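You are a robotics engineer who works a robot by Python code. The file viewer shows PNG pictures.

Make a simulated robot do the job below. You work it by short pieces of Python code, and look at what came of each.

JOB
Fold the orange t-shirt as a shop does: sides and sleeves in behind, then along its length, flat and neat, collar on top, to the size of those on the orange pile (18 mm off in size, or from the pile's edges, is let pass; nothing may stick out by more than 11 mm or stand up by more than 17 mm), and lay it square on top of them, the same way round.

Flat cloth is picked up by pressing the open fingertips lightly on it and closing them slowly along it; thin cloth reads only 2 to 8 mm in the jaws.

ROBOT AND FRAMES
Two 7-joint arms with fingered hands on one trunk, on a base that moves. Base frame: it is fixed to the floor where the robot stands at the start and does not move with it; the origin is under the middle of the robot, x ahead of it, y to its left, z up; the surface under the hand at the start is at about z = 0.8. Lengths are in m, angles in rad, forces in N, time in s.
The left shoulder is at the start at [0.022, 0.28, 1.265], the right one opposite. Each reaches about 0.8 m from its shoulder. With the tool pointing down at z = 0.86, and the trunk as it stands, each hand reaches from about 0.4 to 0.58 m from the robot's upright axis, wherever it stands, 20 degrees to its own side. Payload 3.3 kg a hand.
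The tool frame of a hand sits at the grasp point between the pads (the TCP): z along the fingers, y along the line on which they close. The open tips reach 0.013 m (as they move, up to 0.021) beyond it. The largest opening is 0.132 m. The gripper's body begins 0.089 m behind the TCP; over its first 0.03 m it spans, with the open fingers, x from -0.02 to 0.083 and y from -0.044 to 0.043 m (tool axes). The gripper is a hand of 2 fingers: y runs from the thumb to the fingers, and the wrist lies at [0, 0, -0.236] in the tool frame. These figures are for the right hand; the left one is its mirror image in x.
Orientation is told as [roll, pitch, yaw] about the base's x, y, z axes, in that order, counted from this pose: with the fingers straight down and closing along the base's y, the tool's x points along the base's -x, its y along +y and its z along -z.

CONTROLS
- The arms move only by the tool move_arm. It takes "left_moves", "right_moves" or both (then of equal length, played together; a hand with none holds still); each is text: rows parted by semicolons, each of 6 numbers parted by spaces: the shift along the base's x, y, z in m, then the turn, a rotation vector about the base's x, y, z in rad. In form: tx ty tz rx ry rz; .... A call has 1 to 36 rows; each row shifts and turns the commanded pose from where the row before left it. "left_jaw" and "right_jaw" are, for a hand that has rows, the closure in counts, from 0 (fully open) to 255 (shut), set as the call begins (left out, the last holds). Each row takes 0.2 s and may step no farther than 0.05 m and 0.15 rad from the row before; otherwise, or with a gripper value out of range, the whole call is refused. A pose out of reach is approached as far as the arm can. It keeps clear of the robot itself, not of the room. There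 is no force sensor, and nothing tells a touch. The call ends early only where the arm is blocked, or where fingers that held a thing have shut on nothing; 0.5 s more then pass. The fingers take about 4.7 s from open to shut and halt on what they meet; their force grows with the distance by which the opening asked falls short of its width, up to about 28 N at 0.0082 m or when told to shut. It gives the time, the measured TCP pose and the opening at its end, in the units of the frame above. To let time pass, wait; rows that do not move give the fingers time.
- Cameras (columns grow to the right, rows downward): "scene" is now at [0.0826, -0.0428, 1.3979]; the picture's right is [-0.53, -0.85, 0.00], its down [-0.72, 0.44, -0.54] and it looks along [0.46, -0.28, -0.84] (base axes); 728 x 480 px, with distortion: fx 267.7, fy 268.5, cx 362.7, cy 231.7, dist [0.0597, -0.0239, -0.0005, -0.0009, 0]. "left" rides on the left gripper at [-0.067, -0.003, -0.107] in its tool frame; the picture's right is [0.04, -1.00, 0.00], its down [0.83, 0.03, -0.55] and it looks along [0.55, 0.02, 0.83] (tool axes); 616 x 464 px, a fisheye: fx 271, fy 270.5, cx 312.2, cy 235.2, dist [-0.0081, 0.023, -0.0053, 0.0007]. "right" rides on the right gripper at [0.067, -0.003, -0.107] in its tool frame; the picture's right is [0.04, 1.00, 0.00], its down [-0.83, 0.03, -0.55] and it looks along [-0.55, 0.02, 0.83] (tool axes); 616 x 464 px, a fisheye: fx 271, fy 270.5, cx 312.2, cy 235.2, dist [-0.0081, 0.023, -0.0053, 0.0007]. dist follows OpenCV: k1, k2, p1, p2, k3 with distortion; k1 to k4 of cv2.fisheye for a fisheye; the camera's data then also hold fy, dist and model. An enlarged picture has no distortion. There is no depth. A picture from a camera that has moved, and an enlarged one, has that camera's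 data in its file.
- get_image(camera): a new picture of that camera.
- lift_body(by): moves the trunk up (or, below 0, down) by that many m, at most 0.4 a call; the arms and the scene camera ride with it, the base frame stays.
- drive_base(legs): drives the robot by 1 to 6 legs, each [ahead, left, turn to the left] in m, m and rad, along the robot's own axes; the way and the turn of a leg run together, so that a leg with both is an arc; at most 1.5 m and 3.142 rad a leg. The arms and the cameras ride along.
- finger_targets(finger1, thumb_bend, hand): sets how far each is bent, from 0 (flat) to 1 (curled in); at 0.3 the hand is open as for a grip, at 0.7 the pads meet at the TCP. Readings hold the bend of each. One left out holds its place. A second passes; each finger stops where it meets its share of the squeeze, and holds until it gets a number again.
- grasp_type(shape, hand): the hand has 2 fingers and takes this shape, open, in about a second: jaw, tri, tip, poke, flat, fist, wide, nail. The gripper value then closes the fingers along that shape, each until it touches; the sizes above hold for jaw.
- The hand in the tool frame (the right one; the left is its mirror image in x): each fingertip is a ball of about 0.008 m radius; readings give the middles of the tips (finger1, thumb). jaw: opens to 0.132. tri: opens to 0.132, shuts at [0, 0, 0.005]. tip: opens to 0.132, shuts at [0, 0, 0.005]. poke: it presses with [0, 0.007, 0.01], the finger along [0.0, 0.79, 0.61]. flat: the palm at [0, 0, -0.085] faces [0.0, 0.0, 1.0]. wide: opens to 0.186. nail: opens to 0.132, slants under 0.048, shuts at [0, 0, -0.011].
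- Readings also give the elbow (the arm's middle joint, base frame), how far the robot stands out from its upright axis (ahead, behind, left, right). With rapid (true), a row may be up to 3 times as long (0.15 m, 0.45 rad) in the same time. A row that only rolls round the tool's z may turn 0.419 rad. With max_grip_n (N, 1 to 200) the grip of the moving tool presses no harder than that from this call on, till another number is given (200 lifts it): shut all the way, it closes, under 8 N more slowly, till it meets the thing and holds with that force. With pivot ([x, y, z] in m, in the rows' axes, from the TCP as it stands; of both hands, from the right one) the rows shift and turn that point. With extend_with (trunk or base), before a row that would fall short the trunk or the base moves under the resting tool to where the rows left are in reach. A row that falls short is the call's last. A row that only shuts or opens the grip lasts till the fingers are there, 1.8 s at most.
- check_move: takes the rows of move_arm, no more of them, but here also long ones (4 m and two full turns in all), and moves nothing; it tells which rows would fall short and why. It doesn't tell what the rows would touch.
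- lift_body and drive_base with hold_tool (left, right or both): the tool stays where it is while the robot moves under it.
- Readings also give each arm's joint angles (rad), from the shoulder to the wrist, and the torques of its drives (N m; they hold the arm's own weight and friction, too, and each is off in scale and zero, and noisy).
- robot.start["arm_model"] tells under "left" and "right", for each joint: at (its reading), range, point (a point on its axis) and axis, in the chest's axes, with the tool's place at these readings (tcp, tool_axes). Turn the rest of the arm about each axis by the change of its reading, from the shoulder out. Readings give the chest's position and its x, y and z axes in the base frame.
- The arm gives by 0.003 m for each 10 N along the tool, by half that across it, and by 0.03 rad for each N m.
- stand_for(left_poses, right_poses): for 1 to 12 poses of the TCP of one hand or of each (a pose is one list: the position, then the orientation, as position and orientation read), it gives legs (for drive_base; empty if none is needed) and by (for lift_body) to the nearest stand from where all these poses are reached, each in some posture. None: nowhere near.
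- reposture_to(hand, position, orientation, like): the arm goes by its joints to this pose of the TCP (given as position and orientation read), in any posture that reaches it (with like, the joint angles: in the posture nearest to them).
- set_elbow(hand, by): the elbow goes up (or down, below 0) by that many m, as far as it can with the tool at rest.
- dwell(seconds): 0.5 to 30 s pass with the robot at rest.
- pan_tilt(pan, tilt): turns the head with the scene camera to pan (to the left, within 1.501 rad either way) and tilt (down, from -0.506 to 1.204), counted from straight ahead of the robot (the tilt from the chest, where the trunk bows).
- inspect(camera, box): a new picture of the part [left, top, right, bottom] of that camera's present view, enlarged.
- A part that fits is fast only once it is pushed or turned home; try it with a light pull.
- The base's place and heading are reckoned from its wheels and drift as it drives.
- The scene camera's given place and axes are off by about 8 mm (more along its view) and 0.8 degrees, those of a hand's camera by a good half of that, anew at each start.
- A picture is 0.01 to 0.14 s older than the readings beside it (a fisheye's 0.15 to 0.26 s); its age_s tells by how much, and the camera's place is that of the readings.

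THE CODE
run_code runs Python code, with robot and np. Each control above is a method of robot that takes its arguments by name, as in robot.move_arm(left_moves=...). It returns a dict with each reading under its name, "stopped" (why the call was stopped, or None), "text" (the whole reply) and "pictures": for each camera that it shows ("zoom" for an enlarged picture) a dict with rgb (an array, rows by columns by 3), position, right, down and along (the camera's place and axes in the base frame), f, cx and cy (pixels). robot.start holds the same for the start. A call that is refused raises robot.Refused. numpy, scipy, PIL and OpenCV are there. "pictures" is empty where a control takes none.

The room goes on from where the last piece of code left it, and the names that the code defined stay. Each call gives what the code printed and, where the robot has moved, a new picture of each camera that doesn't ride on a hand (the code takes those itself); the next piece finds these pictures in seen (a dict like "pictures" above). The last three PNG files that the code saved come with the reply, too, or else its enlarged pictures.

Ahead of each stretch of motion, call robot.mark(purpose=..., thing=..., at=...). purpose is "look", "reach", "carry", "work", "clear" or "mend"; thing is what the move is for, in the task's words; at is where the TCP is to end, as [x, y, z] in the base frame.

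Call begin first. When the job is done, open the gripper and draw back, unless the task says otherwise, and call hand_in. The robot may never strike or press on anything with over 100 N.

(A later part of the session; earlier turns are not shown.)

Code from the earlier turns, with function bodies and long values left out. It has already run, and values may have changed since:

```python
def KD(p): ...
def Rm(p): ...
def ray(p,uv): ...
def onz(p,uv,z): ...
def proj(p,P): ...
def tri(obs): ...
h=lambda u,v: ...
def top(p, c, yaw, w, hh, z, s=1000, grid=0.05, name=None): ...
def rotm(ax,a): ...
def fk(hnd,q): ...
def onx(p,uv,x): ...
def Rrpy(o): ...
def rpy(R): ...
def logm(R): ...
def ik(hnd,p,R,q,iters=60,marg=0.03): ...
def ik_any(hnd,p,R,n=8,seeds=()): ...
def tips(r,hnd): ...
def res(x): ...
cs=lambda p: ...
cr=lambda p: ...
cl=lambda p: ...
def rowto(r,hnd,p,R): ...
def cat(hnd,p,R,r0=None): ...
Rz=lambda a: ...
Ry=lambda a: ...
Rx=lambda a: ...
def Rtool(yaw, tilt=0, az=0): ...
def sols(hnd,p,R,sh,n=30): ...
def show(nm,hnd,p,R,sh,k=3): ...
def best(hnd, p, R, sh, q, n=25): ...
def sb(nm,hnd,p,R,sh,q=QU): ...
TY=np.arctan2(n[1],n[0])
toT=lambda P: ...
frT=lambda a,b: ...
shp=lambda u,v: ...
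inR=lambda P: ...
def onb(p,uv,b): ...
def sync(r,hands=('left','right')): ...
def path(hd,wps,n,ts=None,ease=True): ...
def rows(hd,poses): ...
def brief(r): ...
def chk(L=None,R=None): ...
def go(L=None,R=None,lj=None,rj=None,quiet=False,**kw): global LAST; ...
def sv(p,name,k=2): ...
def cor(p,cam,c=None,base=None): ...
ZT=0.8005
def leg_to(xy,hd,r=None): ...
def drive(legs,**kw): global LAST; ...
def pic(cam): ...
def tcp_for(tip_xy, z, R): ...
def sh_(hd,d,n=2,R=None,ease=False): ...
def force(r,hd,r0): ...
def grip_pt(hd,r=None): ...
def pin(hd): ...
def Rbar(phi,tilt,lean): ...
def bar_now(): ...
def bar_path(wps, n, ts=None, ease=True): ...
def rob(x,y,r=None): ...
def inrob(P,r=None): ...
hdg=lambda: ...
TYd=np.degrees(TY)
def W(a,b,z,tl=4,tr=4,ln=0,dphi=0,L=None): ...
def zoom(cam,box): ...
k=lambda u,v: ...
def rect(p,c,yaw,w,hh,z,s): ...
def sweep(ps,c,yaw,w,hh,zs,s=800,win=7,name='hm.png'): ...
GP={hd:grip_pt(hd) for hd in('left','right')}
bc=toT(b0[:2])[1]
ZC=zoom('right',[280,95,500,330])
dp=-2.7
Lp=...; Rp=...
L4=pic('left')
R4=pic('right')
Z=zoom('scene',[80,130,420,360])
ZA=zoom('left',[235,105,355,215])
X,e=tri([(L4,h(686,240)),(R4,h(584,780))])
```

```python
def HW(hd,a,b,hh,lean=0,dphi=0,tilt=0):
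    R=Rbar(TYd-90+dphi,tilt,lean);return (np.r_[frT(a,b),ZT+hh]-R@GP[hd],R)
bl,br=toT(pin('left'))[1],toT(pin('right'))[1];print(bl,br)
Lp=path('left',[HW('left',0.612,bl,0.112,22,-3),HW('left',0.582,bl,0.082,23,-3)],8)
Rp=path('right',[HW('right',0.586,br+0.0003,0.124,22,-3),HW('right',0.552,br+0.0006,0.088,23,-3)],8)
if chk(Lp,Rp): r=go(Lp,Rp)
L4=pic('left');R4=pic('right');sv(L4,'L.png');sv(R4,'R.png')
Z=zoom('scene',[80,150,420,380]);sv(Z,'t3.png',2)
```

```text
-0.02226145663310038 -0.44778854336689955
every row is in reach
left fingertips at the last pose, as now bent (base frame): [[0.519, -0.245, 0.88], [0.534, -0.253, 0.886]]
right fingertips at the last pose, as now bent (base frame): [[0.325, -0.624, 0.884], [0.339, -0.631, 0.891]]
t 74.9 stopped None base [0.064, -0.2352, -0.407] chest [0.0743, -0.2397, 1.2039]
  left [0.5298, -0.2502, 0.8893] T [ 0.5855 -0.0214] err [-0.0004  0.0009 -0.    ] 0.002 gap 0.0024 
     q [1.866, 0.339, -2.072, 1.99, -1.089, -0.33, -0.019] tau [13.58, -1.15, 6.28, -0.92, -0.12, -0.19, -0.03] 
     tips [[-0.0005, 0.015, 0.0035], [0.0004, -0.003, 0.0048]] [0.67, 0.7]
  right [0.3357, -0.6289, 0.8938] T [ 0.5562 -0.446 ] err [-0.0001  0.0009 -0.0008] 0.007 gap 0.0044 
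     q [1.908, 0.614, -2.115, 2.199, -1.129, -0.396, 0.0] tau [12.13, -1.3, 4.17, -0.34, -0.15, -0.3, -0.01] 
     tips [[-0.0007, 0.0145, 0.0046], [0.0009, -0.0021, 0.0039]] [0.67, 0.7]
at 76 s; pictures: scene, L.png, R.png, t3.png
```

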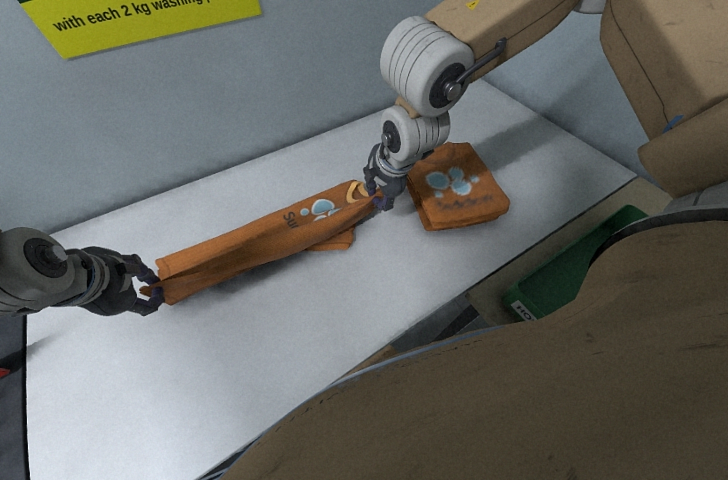

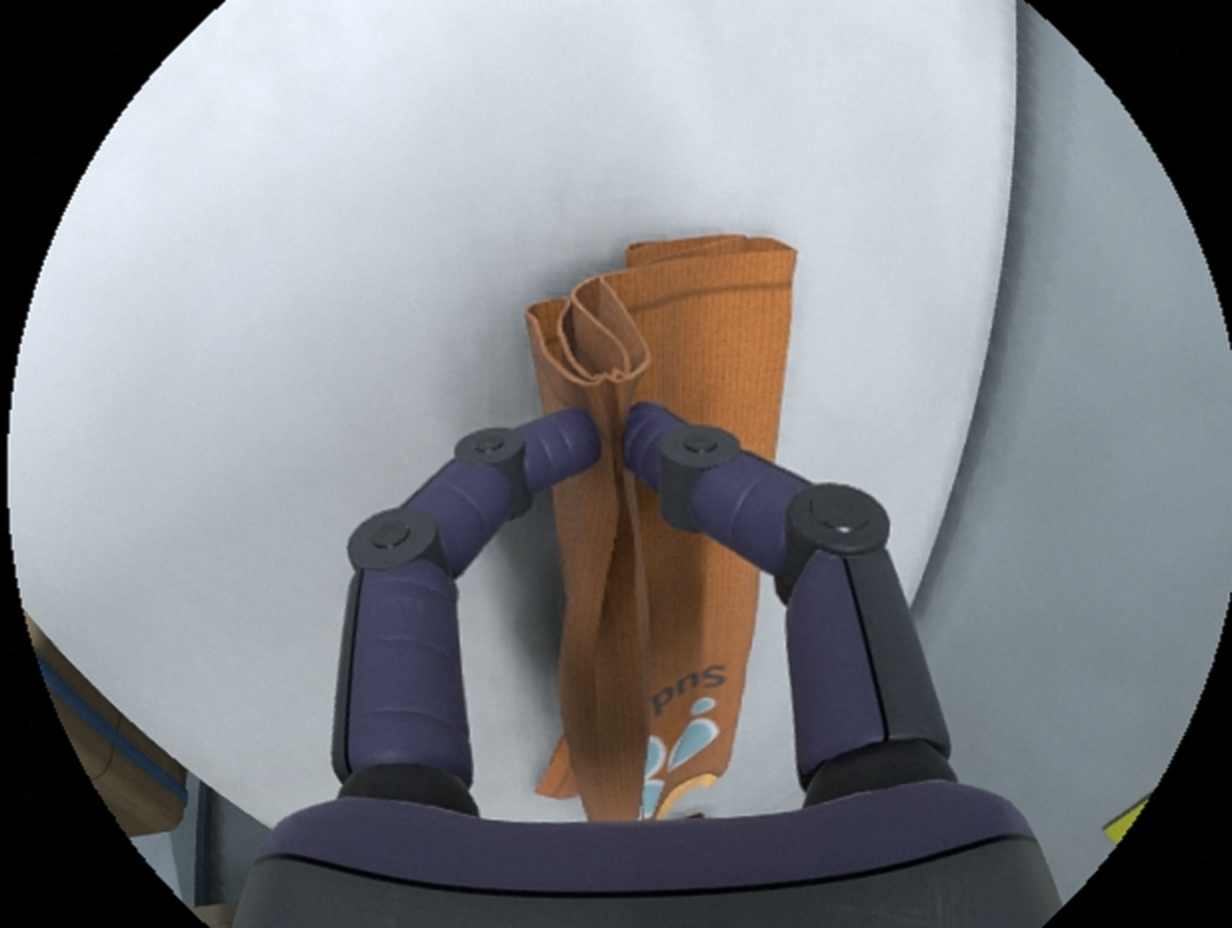

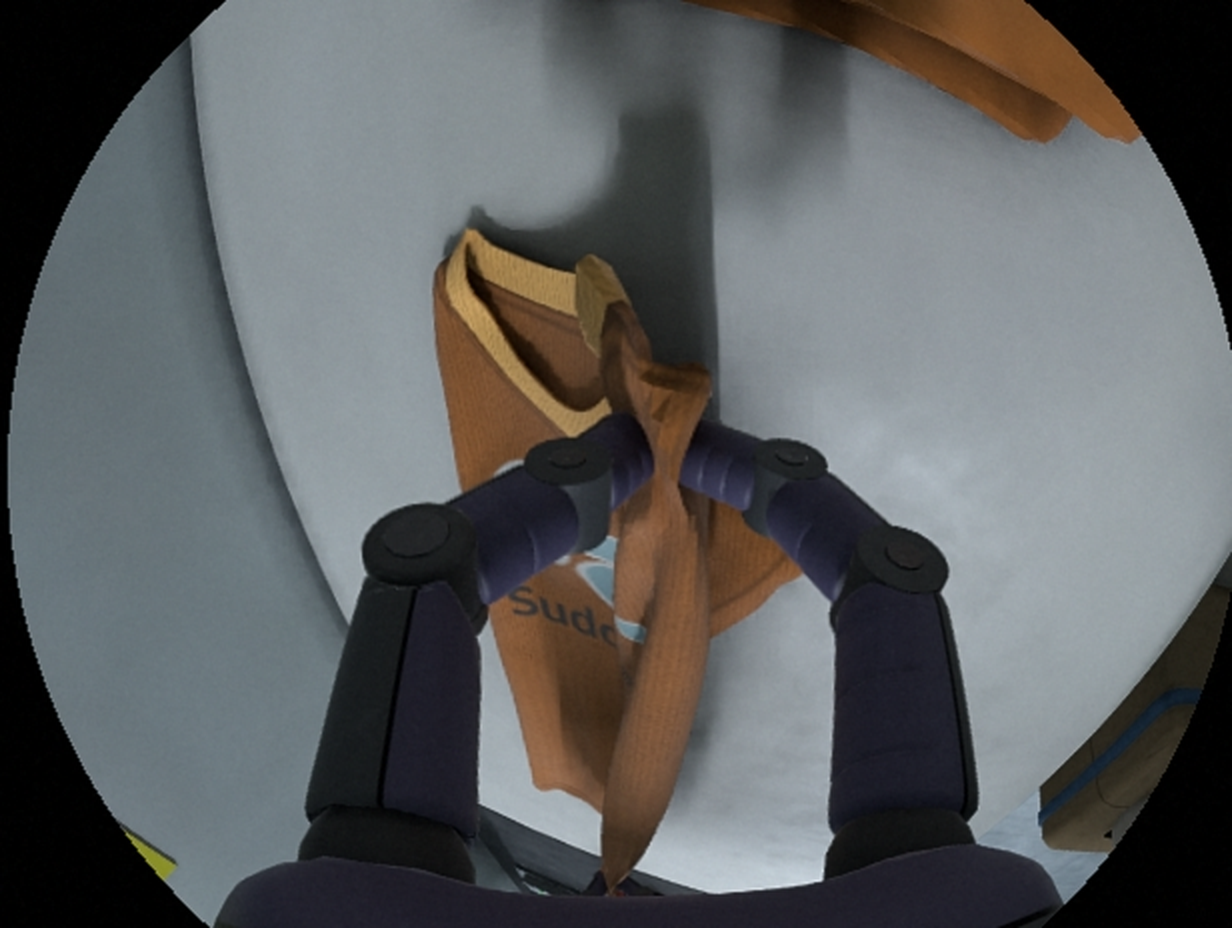

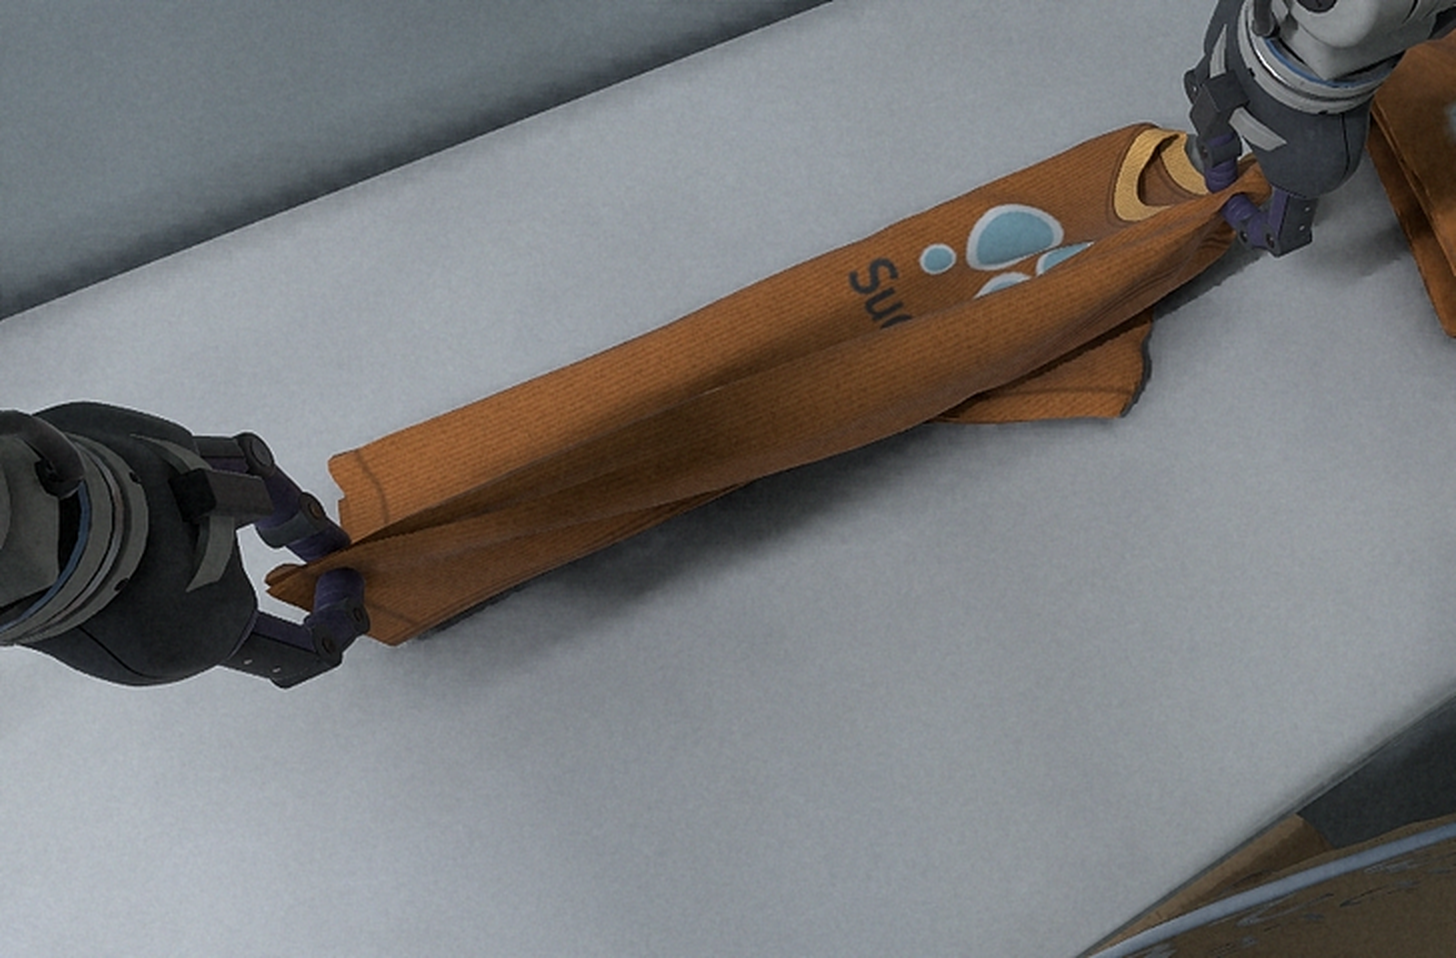

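```python
ZA=zoom('left',[245,110,405,215]);sv(ZA,'t1.png',2)
top(Z,frT(0.6,-0.25),TY,0.6,0.3,ZT+0.014,s=2000,name='t2.png')
print('L cam crease',toT(onz(L4,[h(797,250),h(785,380),h(752,620),h(728,765)],ZT+0.009)),'seam',toT(onz(L4,[h(626,250)],ZT+0.008)))
print('R cam crease',toT(onz(R4,[h(434,285),h(452,440),h(500,640),h(535,785)],ZT+0.009)))
for nm,o in(('small L',[(Z,k(937,259)),(L4,h(703,705))]),('flap hem',[(Z,k(392,645)),(L4,h(526,314))]),('collar tip',[(L4,h(724,778)),(R4,h(470,229))])):
    X,e=tri(o);print(nm,toT(X),X[2]-ZT,e)
print('sleeve tip',toT(onz(Z,[k(1122,417)],0.805)))
```

```text
L cam crease [[ 0.7    -0.0025]
 [ 0.6958 -0.0646]
 [ 0.6882 -0.234 ]
 [ 0.6852 -0.4652]] seam [[0.6211 0.0067]]
R cam crease [[ 0.6839 -0.4609]
 [ 0.6883 -0.3803]
 [ 0.6869 -0.2258]
 [ 0.6985  0.0227]]
small L [ 0.6529 -0.3145] 0.009907421804538963 [0.0003, 0.0003]
flap hem [ 0.5784 -0.0061] 0.01638953529793208 [0.0013, 0.0013]
collar tip [ 0.6727 -0.4847] 0.007567843532236718 [0.009, 0.009]
sleeve tip [[ 0.5109 -0.3548]]
at 76 s; pictures: t1.png, t2.png
```

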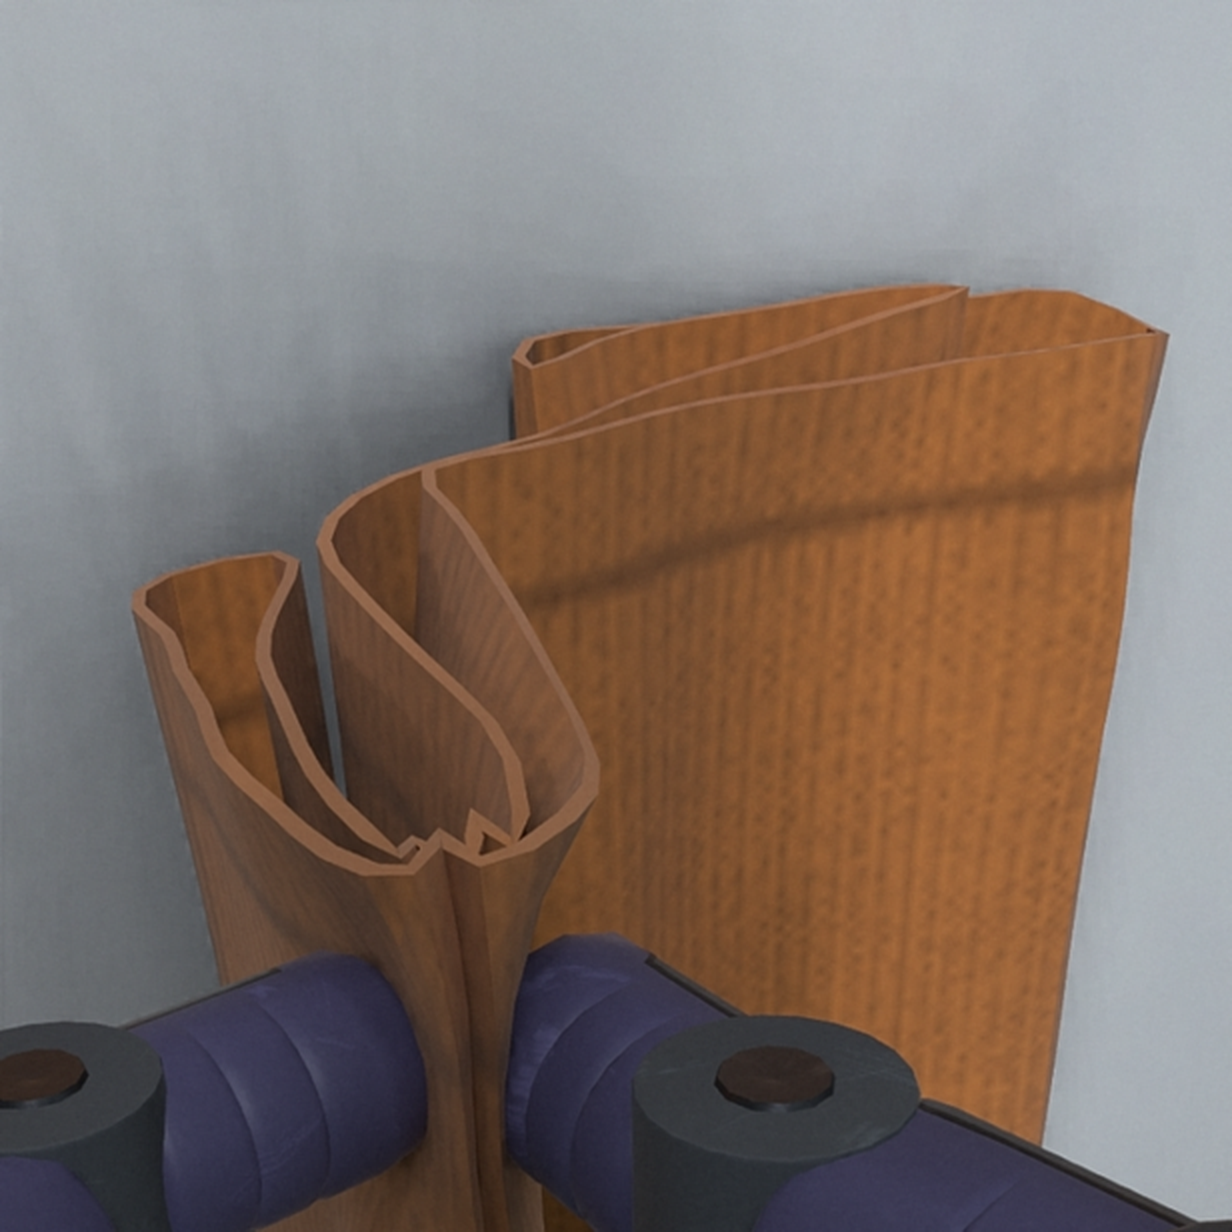

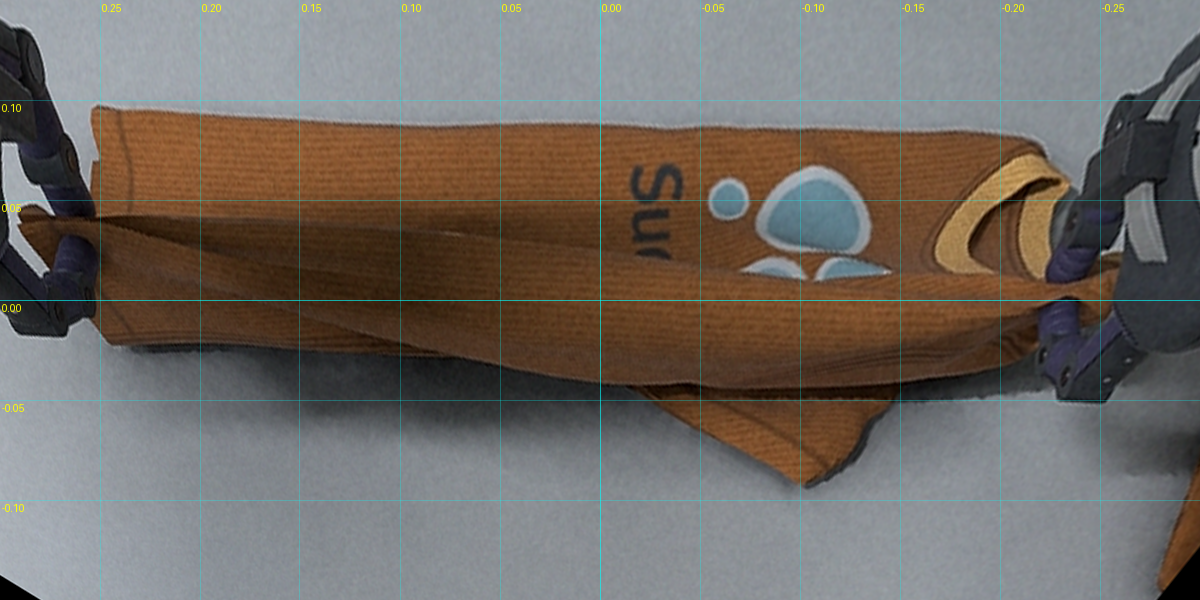

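```python
Lp=path('left',[HW('left',0.555,bl,0.063,25,-2),HW('left',0.533,bl,0.042,26,-1.5),HW('left',0.519,bl,0.022,27,-1)],11)
Rp=path('right',[HW('right',0.533,br,0.066,25,-2),HW('right',0.52,br,0.043,26,-1.5),HW('right',0.513,br,0.023,27,-1)],11)
if chk(Lp,Rp): r=go(Lp,Rp)
L4=pic('left');R4=pic('right');sv(L4,'L.png');sv(R4,'R.png')
Z=zoom('scene',[80,150,420,380]);top(Z,frT(0.6,-0.25),TY,0.6,0.3,ZT+0.012,s=2000,name='t2.png')
```

```text
every row is in reach
left fingertips at the last pose, as now bent (base frame): [[0.462, -0.221, 0.819], [0.476, -0.227, 0.826]]
right fingertips at the last pose, as now bent (base frame): [[0.29, -0.61, 0.819], [0.303, -0.616, 0.826]]
t 78.3 stopped None base [0.0639, -0.2352, -0.407] chest [0.0738, -0.2399, 1.2051]
  left [0.4713, -0.2252, 0.8291] T [ 0.5219 -0.0215] err [-0.0006  0.0008 -0.0005] 0.003 gap 0.0024 
     q [1.7, 0.211, -2.197, 2.171, -1.154, -0.689, 0.342] tau [12.51, -0.03, 5.17, 0.84, -0.24, -0.23, 0.12] 
     tips [[-0.0005, 0.015, 0.0035], [0.0004, -0.003, 0.0048]] [0.67, 0.7]
  right [0.299, -0.615, 0.8291] T [ 0.517  -0.4476] err [-0.0003 -0.0004 -0.0008] 0.005 gap 0.0044 
     q [1.648, 0.618, -2.166, 2.281, -1.107, -0.801, 0.023] tau [11.21, -0.54, 3.23, 1.52, -0.12, -0.38, -0.03] 
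     tips [[-0.0007, 0.0145, 0.0046], [0.0009, -0.0021, 0.0039]] [0.67, 0.7]
at 78 s; pictures: scene, L.png, R.png, t2.png
```

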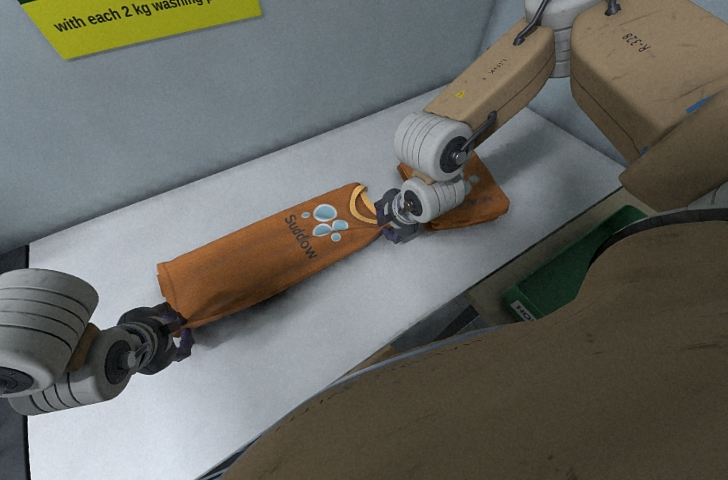

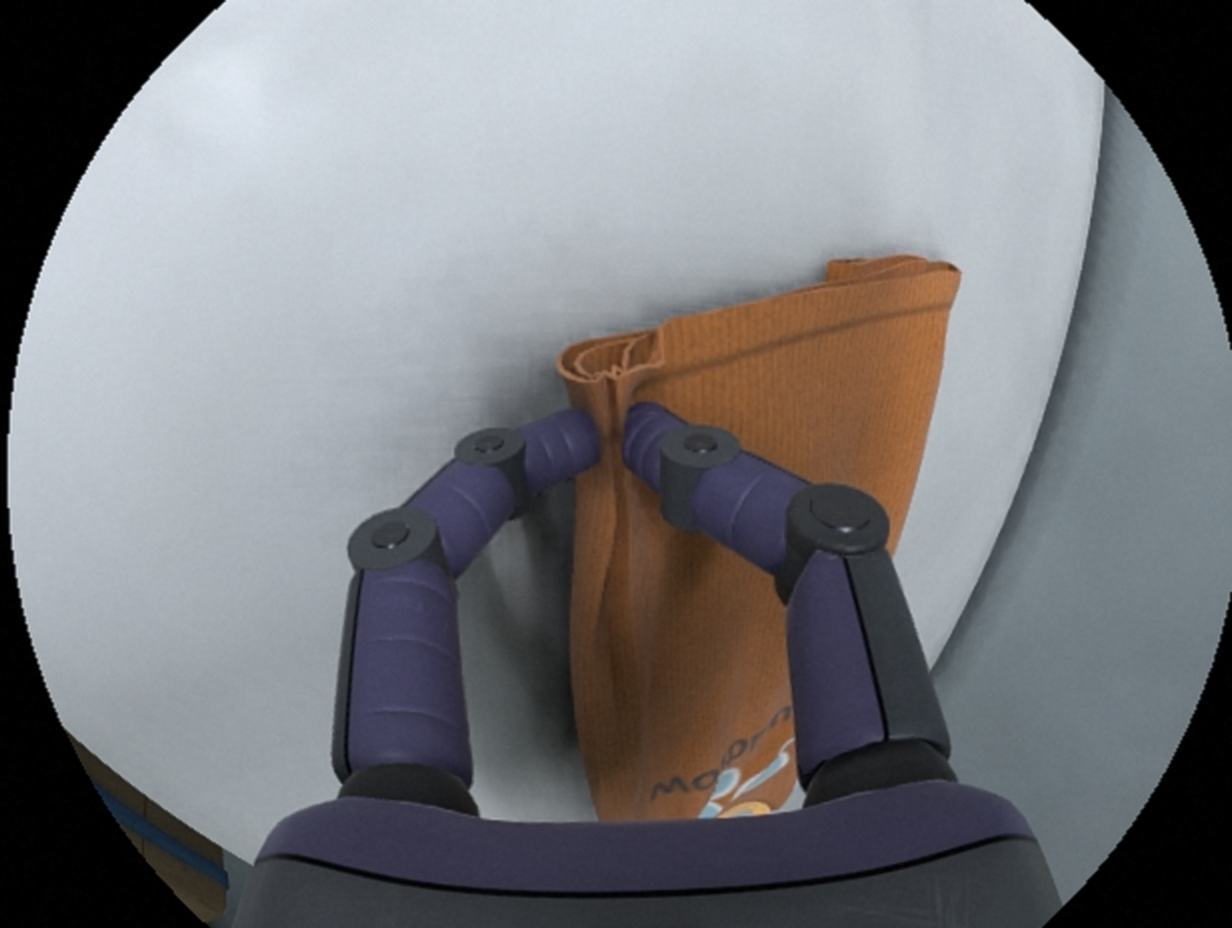

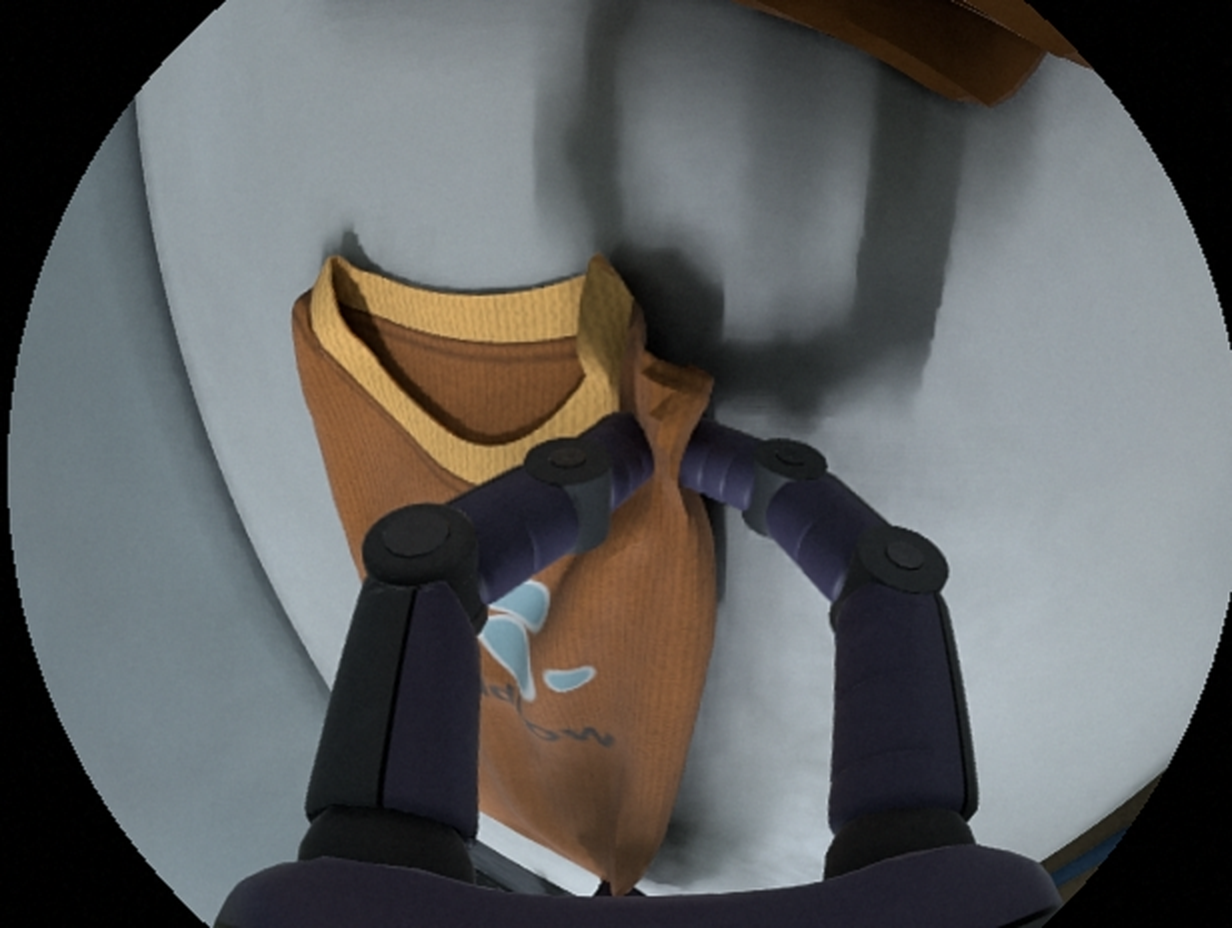

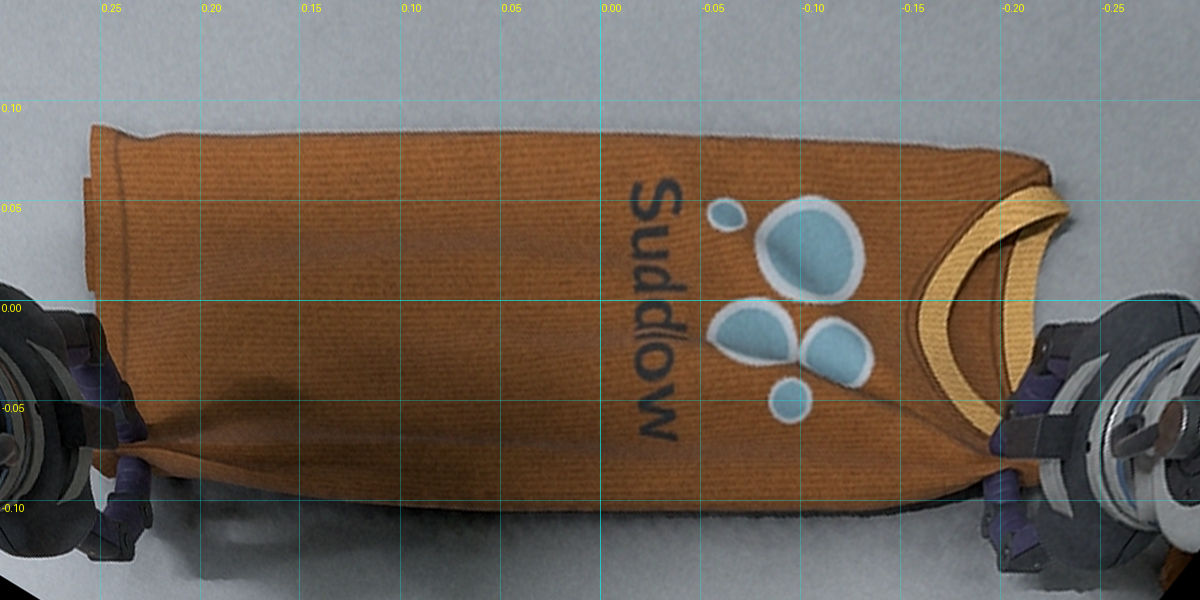

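```python
ZA=zoom('left',[280,270,420,410]);ZB=zoom('right',[225,250,370,450]);Z=zoom('scene',[250,170,400,290])
sv(ZA,'t1.png',2);sv(ZB,'t2.png',2)
hm,cf=sweep([ZA,ZB,Z],frT(0.59,-0.30),TY,0.36,0.24,np.arange(0.80,0.8505,0.001),s=1200,win=6)
print('b',np.round(-0.30+(216-np.arange(60,380,24))/1200,2))
for i in range(24,280,12):print('%.3f'%(0.59+(144-i)/1200),np.round((hm[i,60:380:24]-ZT)*1000).astype(int))
```

```text
b [-0.17 -0.19 -0.21 -0.23 -0.25 -0.27 -0.29 -0.31 -0.33 -0.35 -0.37 -0.39
 -0.41 -0.43]
0.690 [32  8  7  4 17 34  5  9 17  7 25 50  0 22]
0.680 [20 16 22 10  4 15  9 10 18 19 10 33  4  9]
0.670 [24  4 28  2 16 15 25 39 19 22 22 23 35 22]
0.660 [15 41  1  5 10 23 14 37 37 43  2 26  8 17]
0.650 [18 45  1  5 50 34 17  0 11 43  6 14 15 16]
0.640 [ 0 24 22 35 45 11  7 19 14 17  7 13 13 13]
0.630 [14 24 44 49 45 28  7 19 10 41  7  8 12 12]
0.620 [ 0 30 20 49  2 41 25 15 21 15 44  4 11 44]
0.610 [10 12 10 13 12 34 13  4 21 14 43 13 11 35]
0.600 [ 6  6  5  8  9 13 14 13 11 20  4  5 12 34]
0.590 [ 3  5 33 22  6 12 15 13  7 20 30  6 12 32]
0.580 [ 5  8 22 19 26 16 46 14 22 19 30 17 17 50]
0.570 [ 4  6 14 45 44 21 28 44 20 35 43 17 14 48]
0.560 [ 2  3 14 16 16 22 46 27 27 22  1 10 15 46]
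0.550 [ 1  3 16 16 16 15 16 22 28 33 27 29  0 31]
0.540 [19 18 16 15 13 14 14 21 24 12 27 28 27 33]
0.530 [ 0  2  2 30 34 12 14 31 39 24 35  7 27 50]
0.520 [43 50 39 45 40 44  5 14 19 15  0 49 28 38]
0.510 [43 50 39 10 10 10  9 11 13 11 15 36 37 31]
0.500 [23 50 43 37 43 20 14  0 11  6  8  8  9 13]
0.490 [49 48 47 44 18 19 15 17 11 11  9 10 23 27]
0.480 [11  3 43 46 41 43  3 10 22  4  6  6 25  3]
at 78 s; pictures: t1.png, t2.png, hm.png
```

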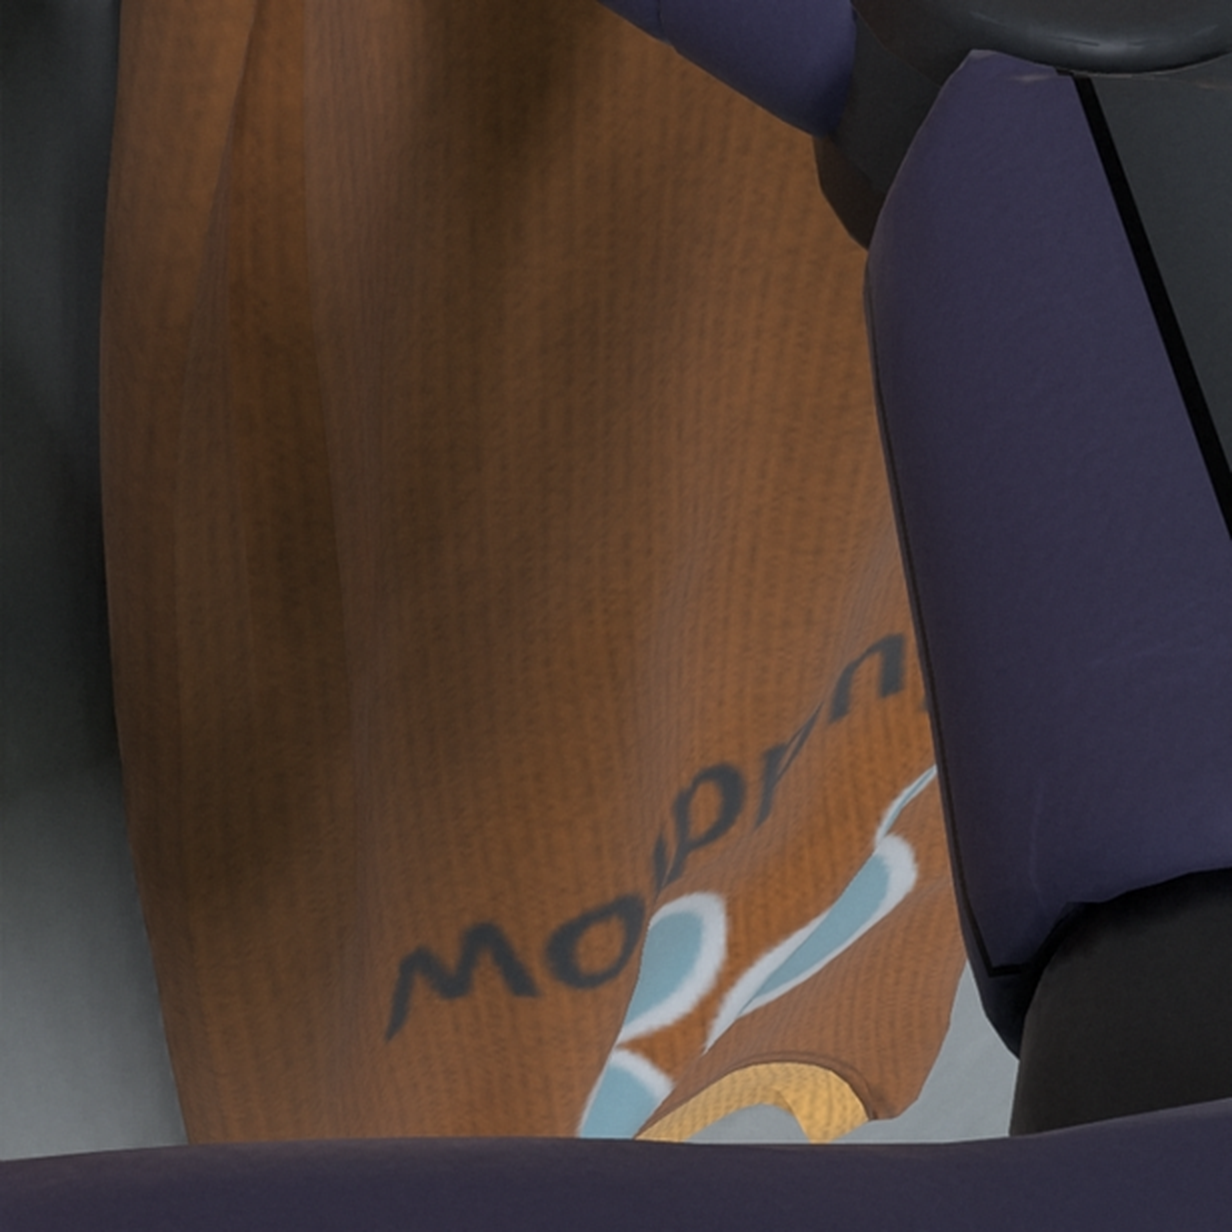

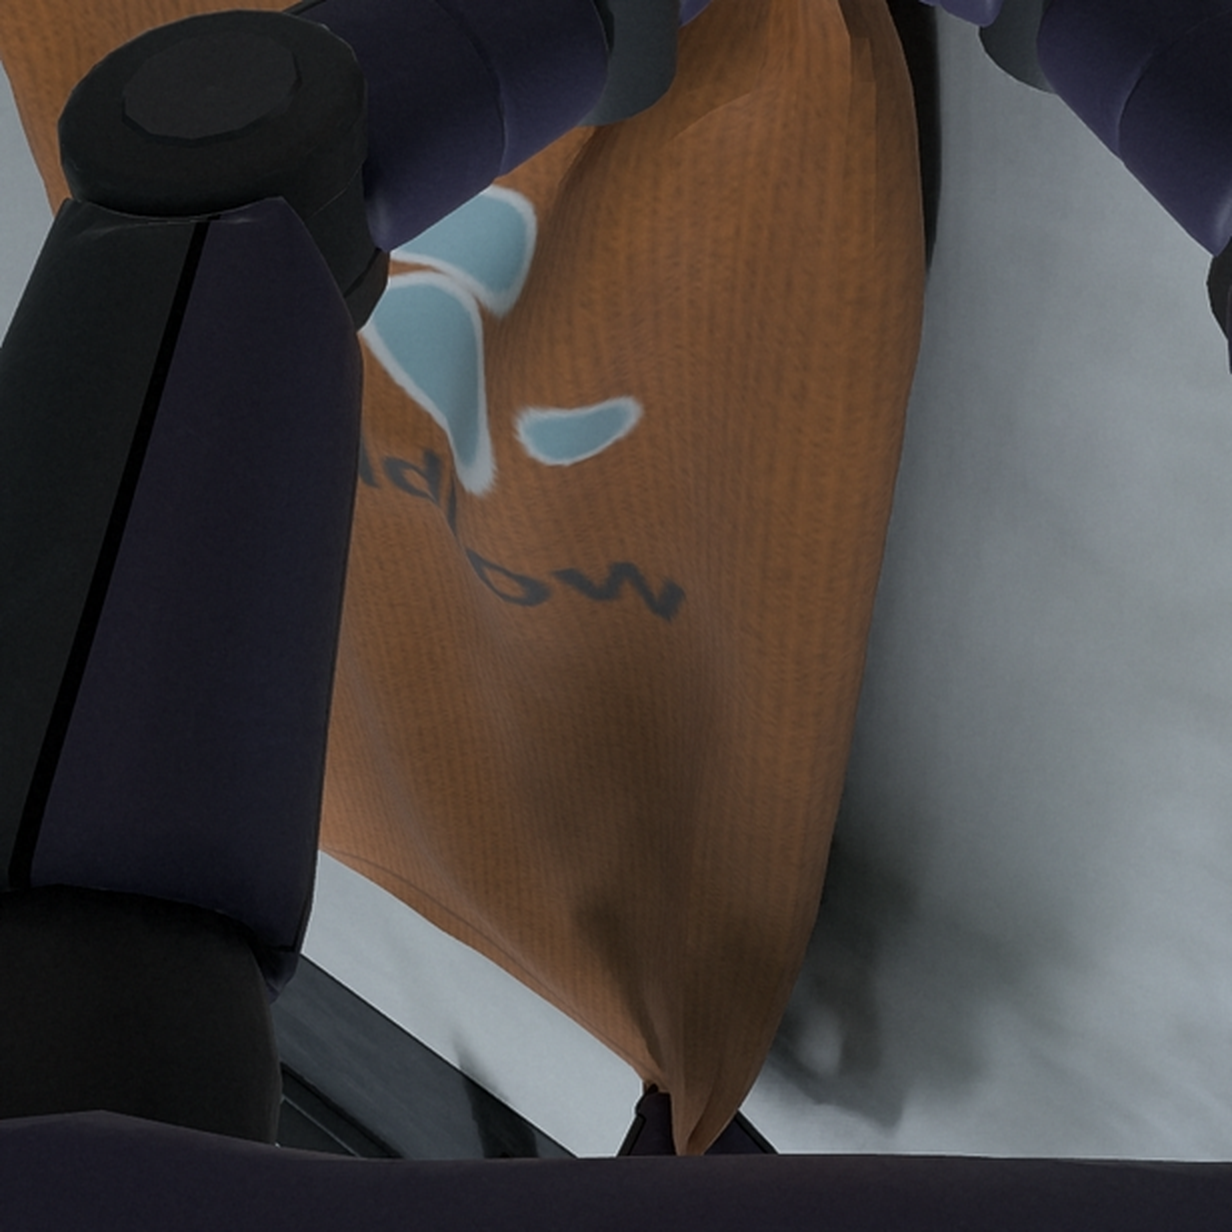

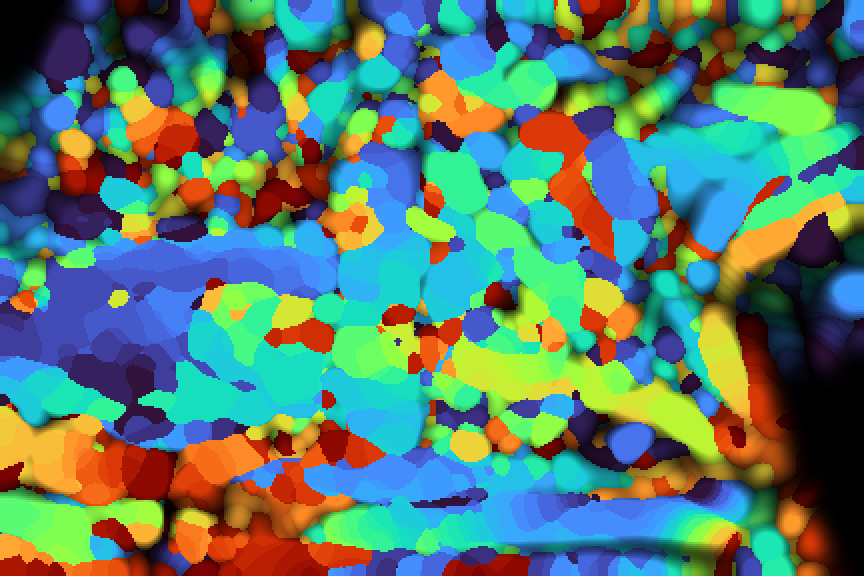

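```python
robot.mark(purpose='clear',thing='orange t-shirt (right crease)',at=[*map(float,frT(0.49,-0.235)),0.93])
Lp=path('left',[HW('left',0.505,bl,0.027,18),HW('left',0.497,bl,0.06,10),HW('left',0.50,bl-0.01,0.14,5)],14,ts=[0.45,0.68,1],ease=False)
Rp=path('right',[HW('right',0.499,br,0.028,18),HW('right',0.491,br,0.06,10),HW('right',0.49,br+0.01,0.14,5)],14,ts=[0.45,0.68,1],ease=False)
if chk(Lp,Rp): r=go(Lp,Rp,130,130)
L5=pic('left');R5=pic('right')
Z=zoom('scene',[130,160,430,360]);top(Z,frT(0.6,-0.25),TY,0.6,0.3,ZT+0.012,s=2000,name='t1.png')
sv(L5,'L.png');sv(R5,'R.png')
```

```text
every row is in reach
left fingertips at the last pose, as now bent (base frame): [[0.44, -0.223, 0.94], [0.455, -0.229, 0.941]]
right fingertips at the last pose, as now bent (base frame): [[0.271, -0.592, 0.94], [0.286, -0.598, 0.94]]
t 81.9 stopped None base [0.0639, -0.2352, -0.407] chest [0.0741, -0.2398, 1.2045]
  left [0.4515, -0.2277, 0.9456] T [ 0.5047 -0.0316] err [-0.0012  0.0009 -0.0001] 0.005 gap 0.0652 
     q [2.032, 0.332, -1.939, 2.065, -1.197, 0.171, 0.133] tau [13.41, -0.02, 5.94, -1.15, -0.07, 0.07, 0.09] 
     tips [[-0.0002, 0.0406, 0.0052], [0.0, -0.0409, 0.0047]] [0.5, 0.5]
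  right [0.2844, -0.5973, 0.944] T [ 0.4966 -0.4371] err [ 0.0003 -0.0002 -0.0009] 0.002 gap 0.0648 
     q [2.079, 0.62, -2.021, 2.204, -1.215, 0.133, -0.037] tau [10.78, -2.27, 4.46, -0.71, -0.11, -0.11, 0.07] 
     tips [[-0.0005, 0.0398, 0.0046], [-0.0006, -0.0406, 0.0048]] [0.5, 0.5]
at 82 s; pictures: scene, t1.png, L.png, R.png
```

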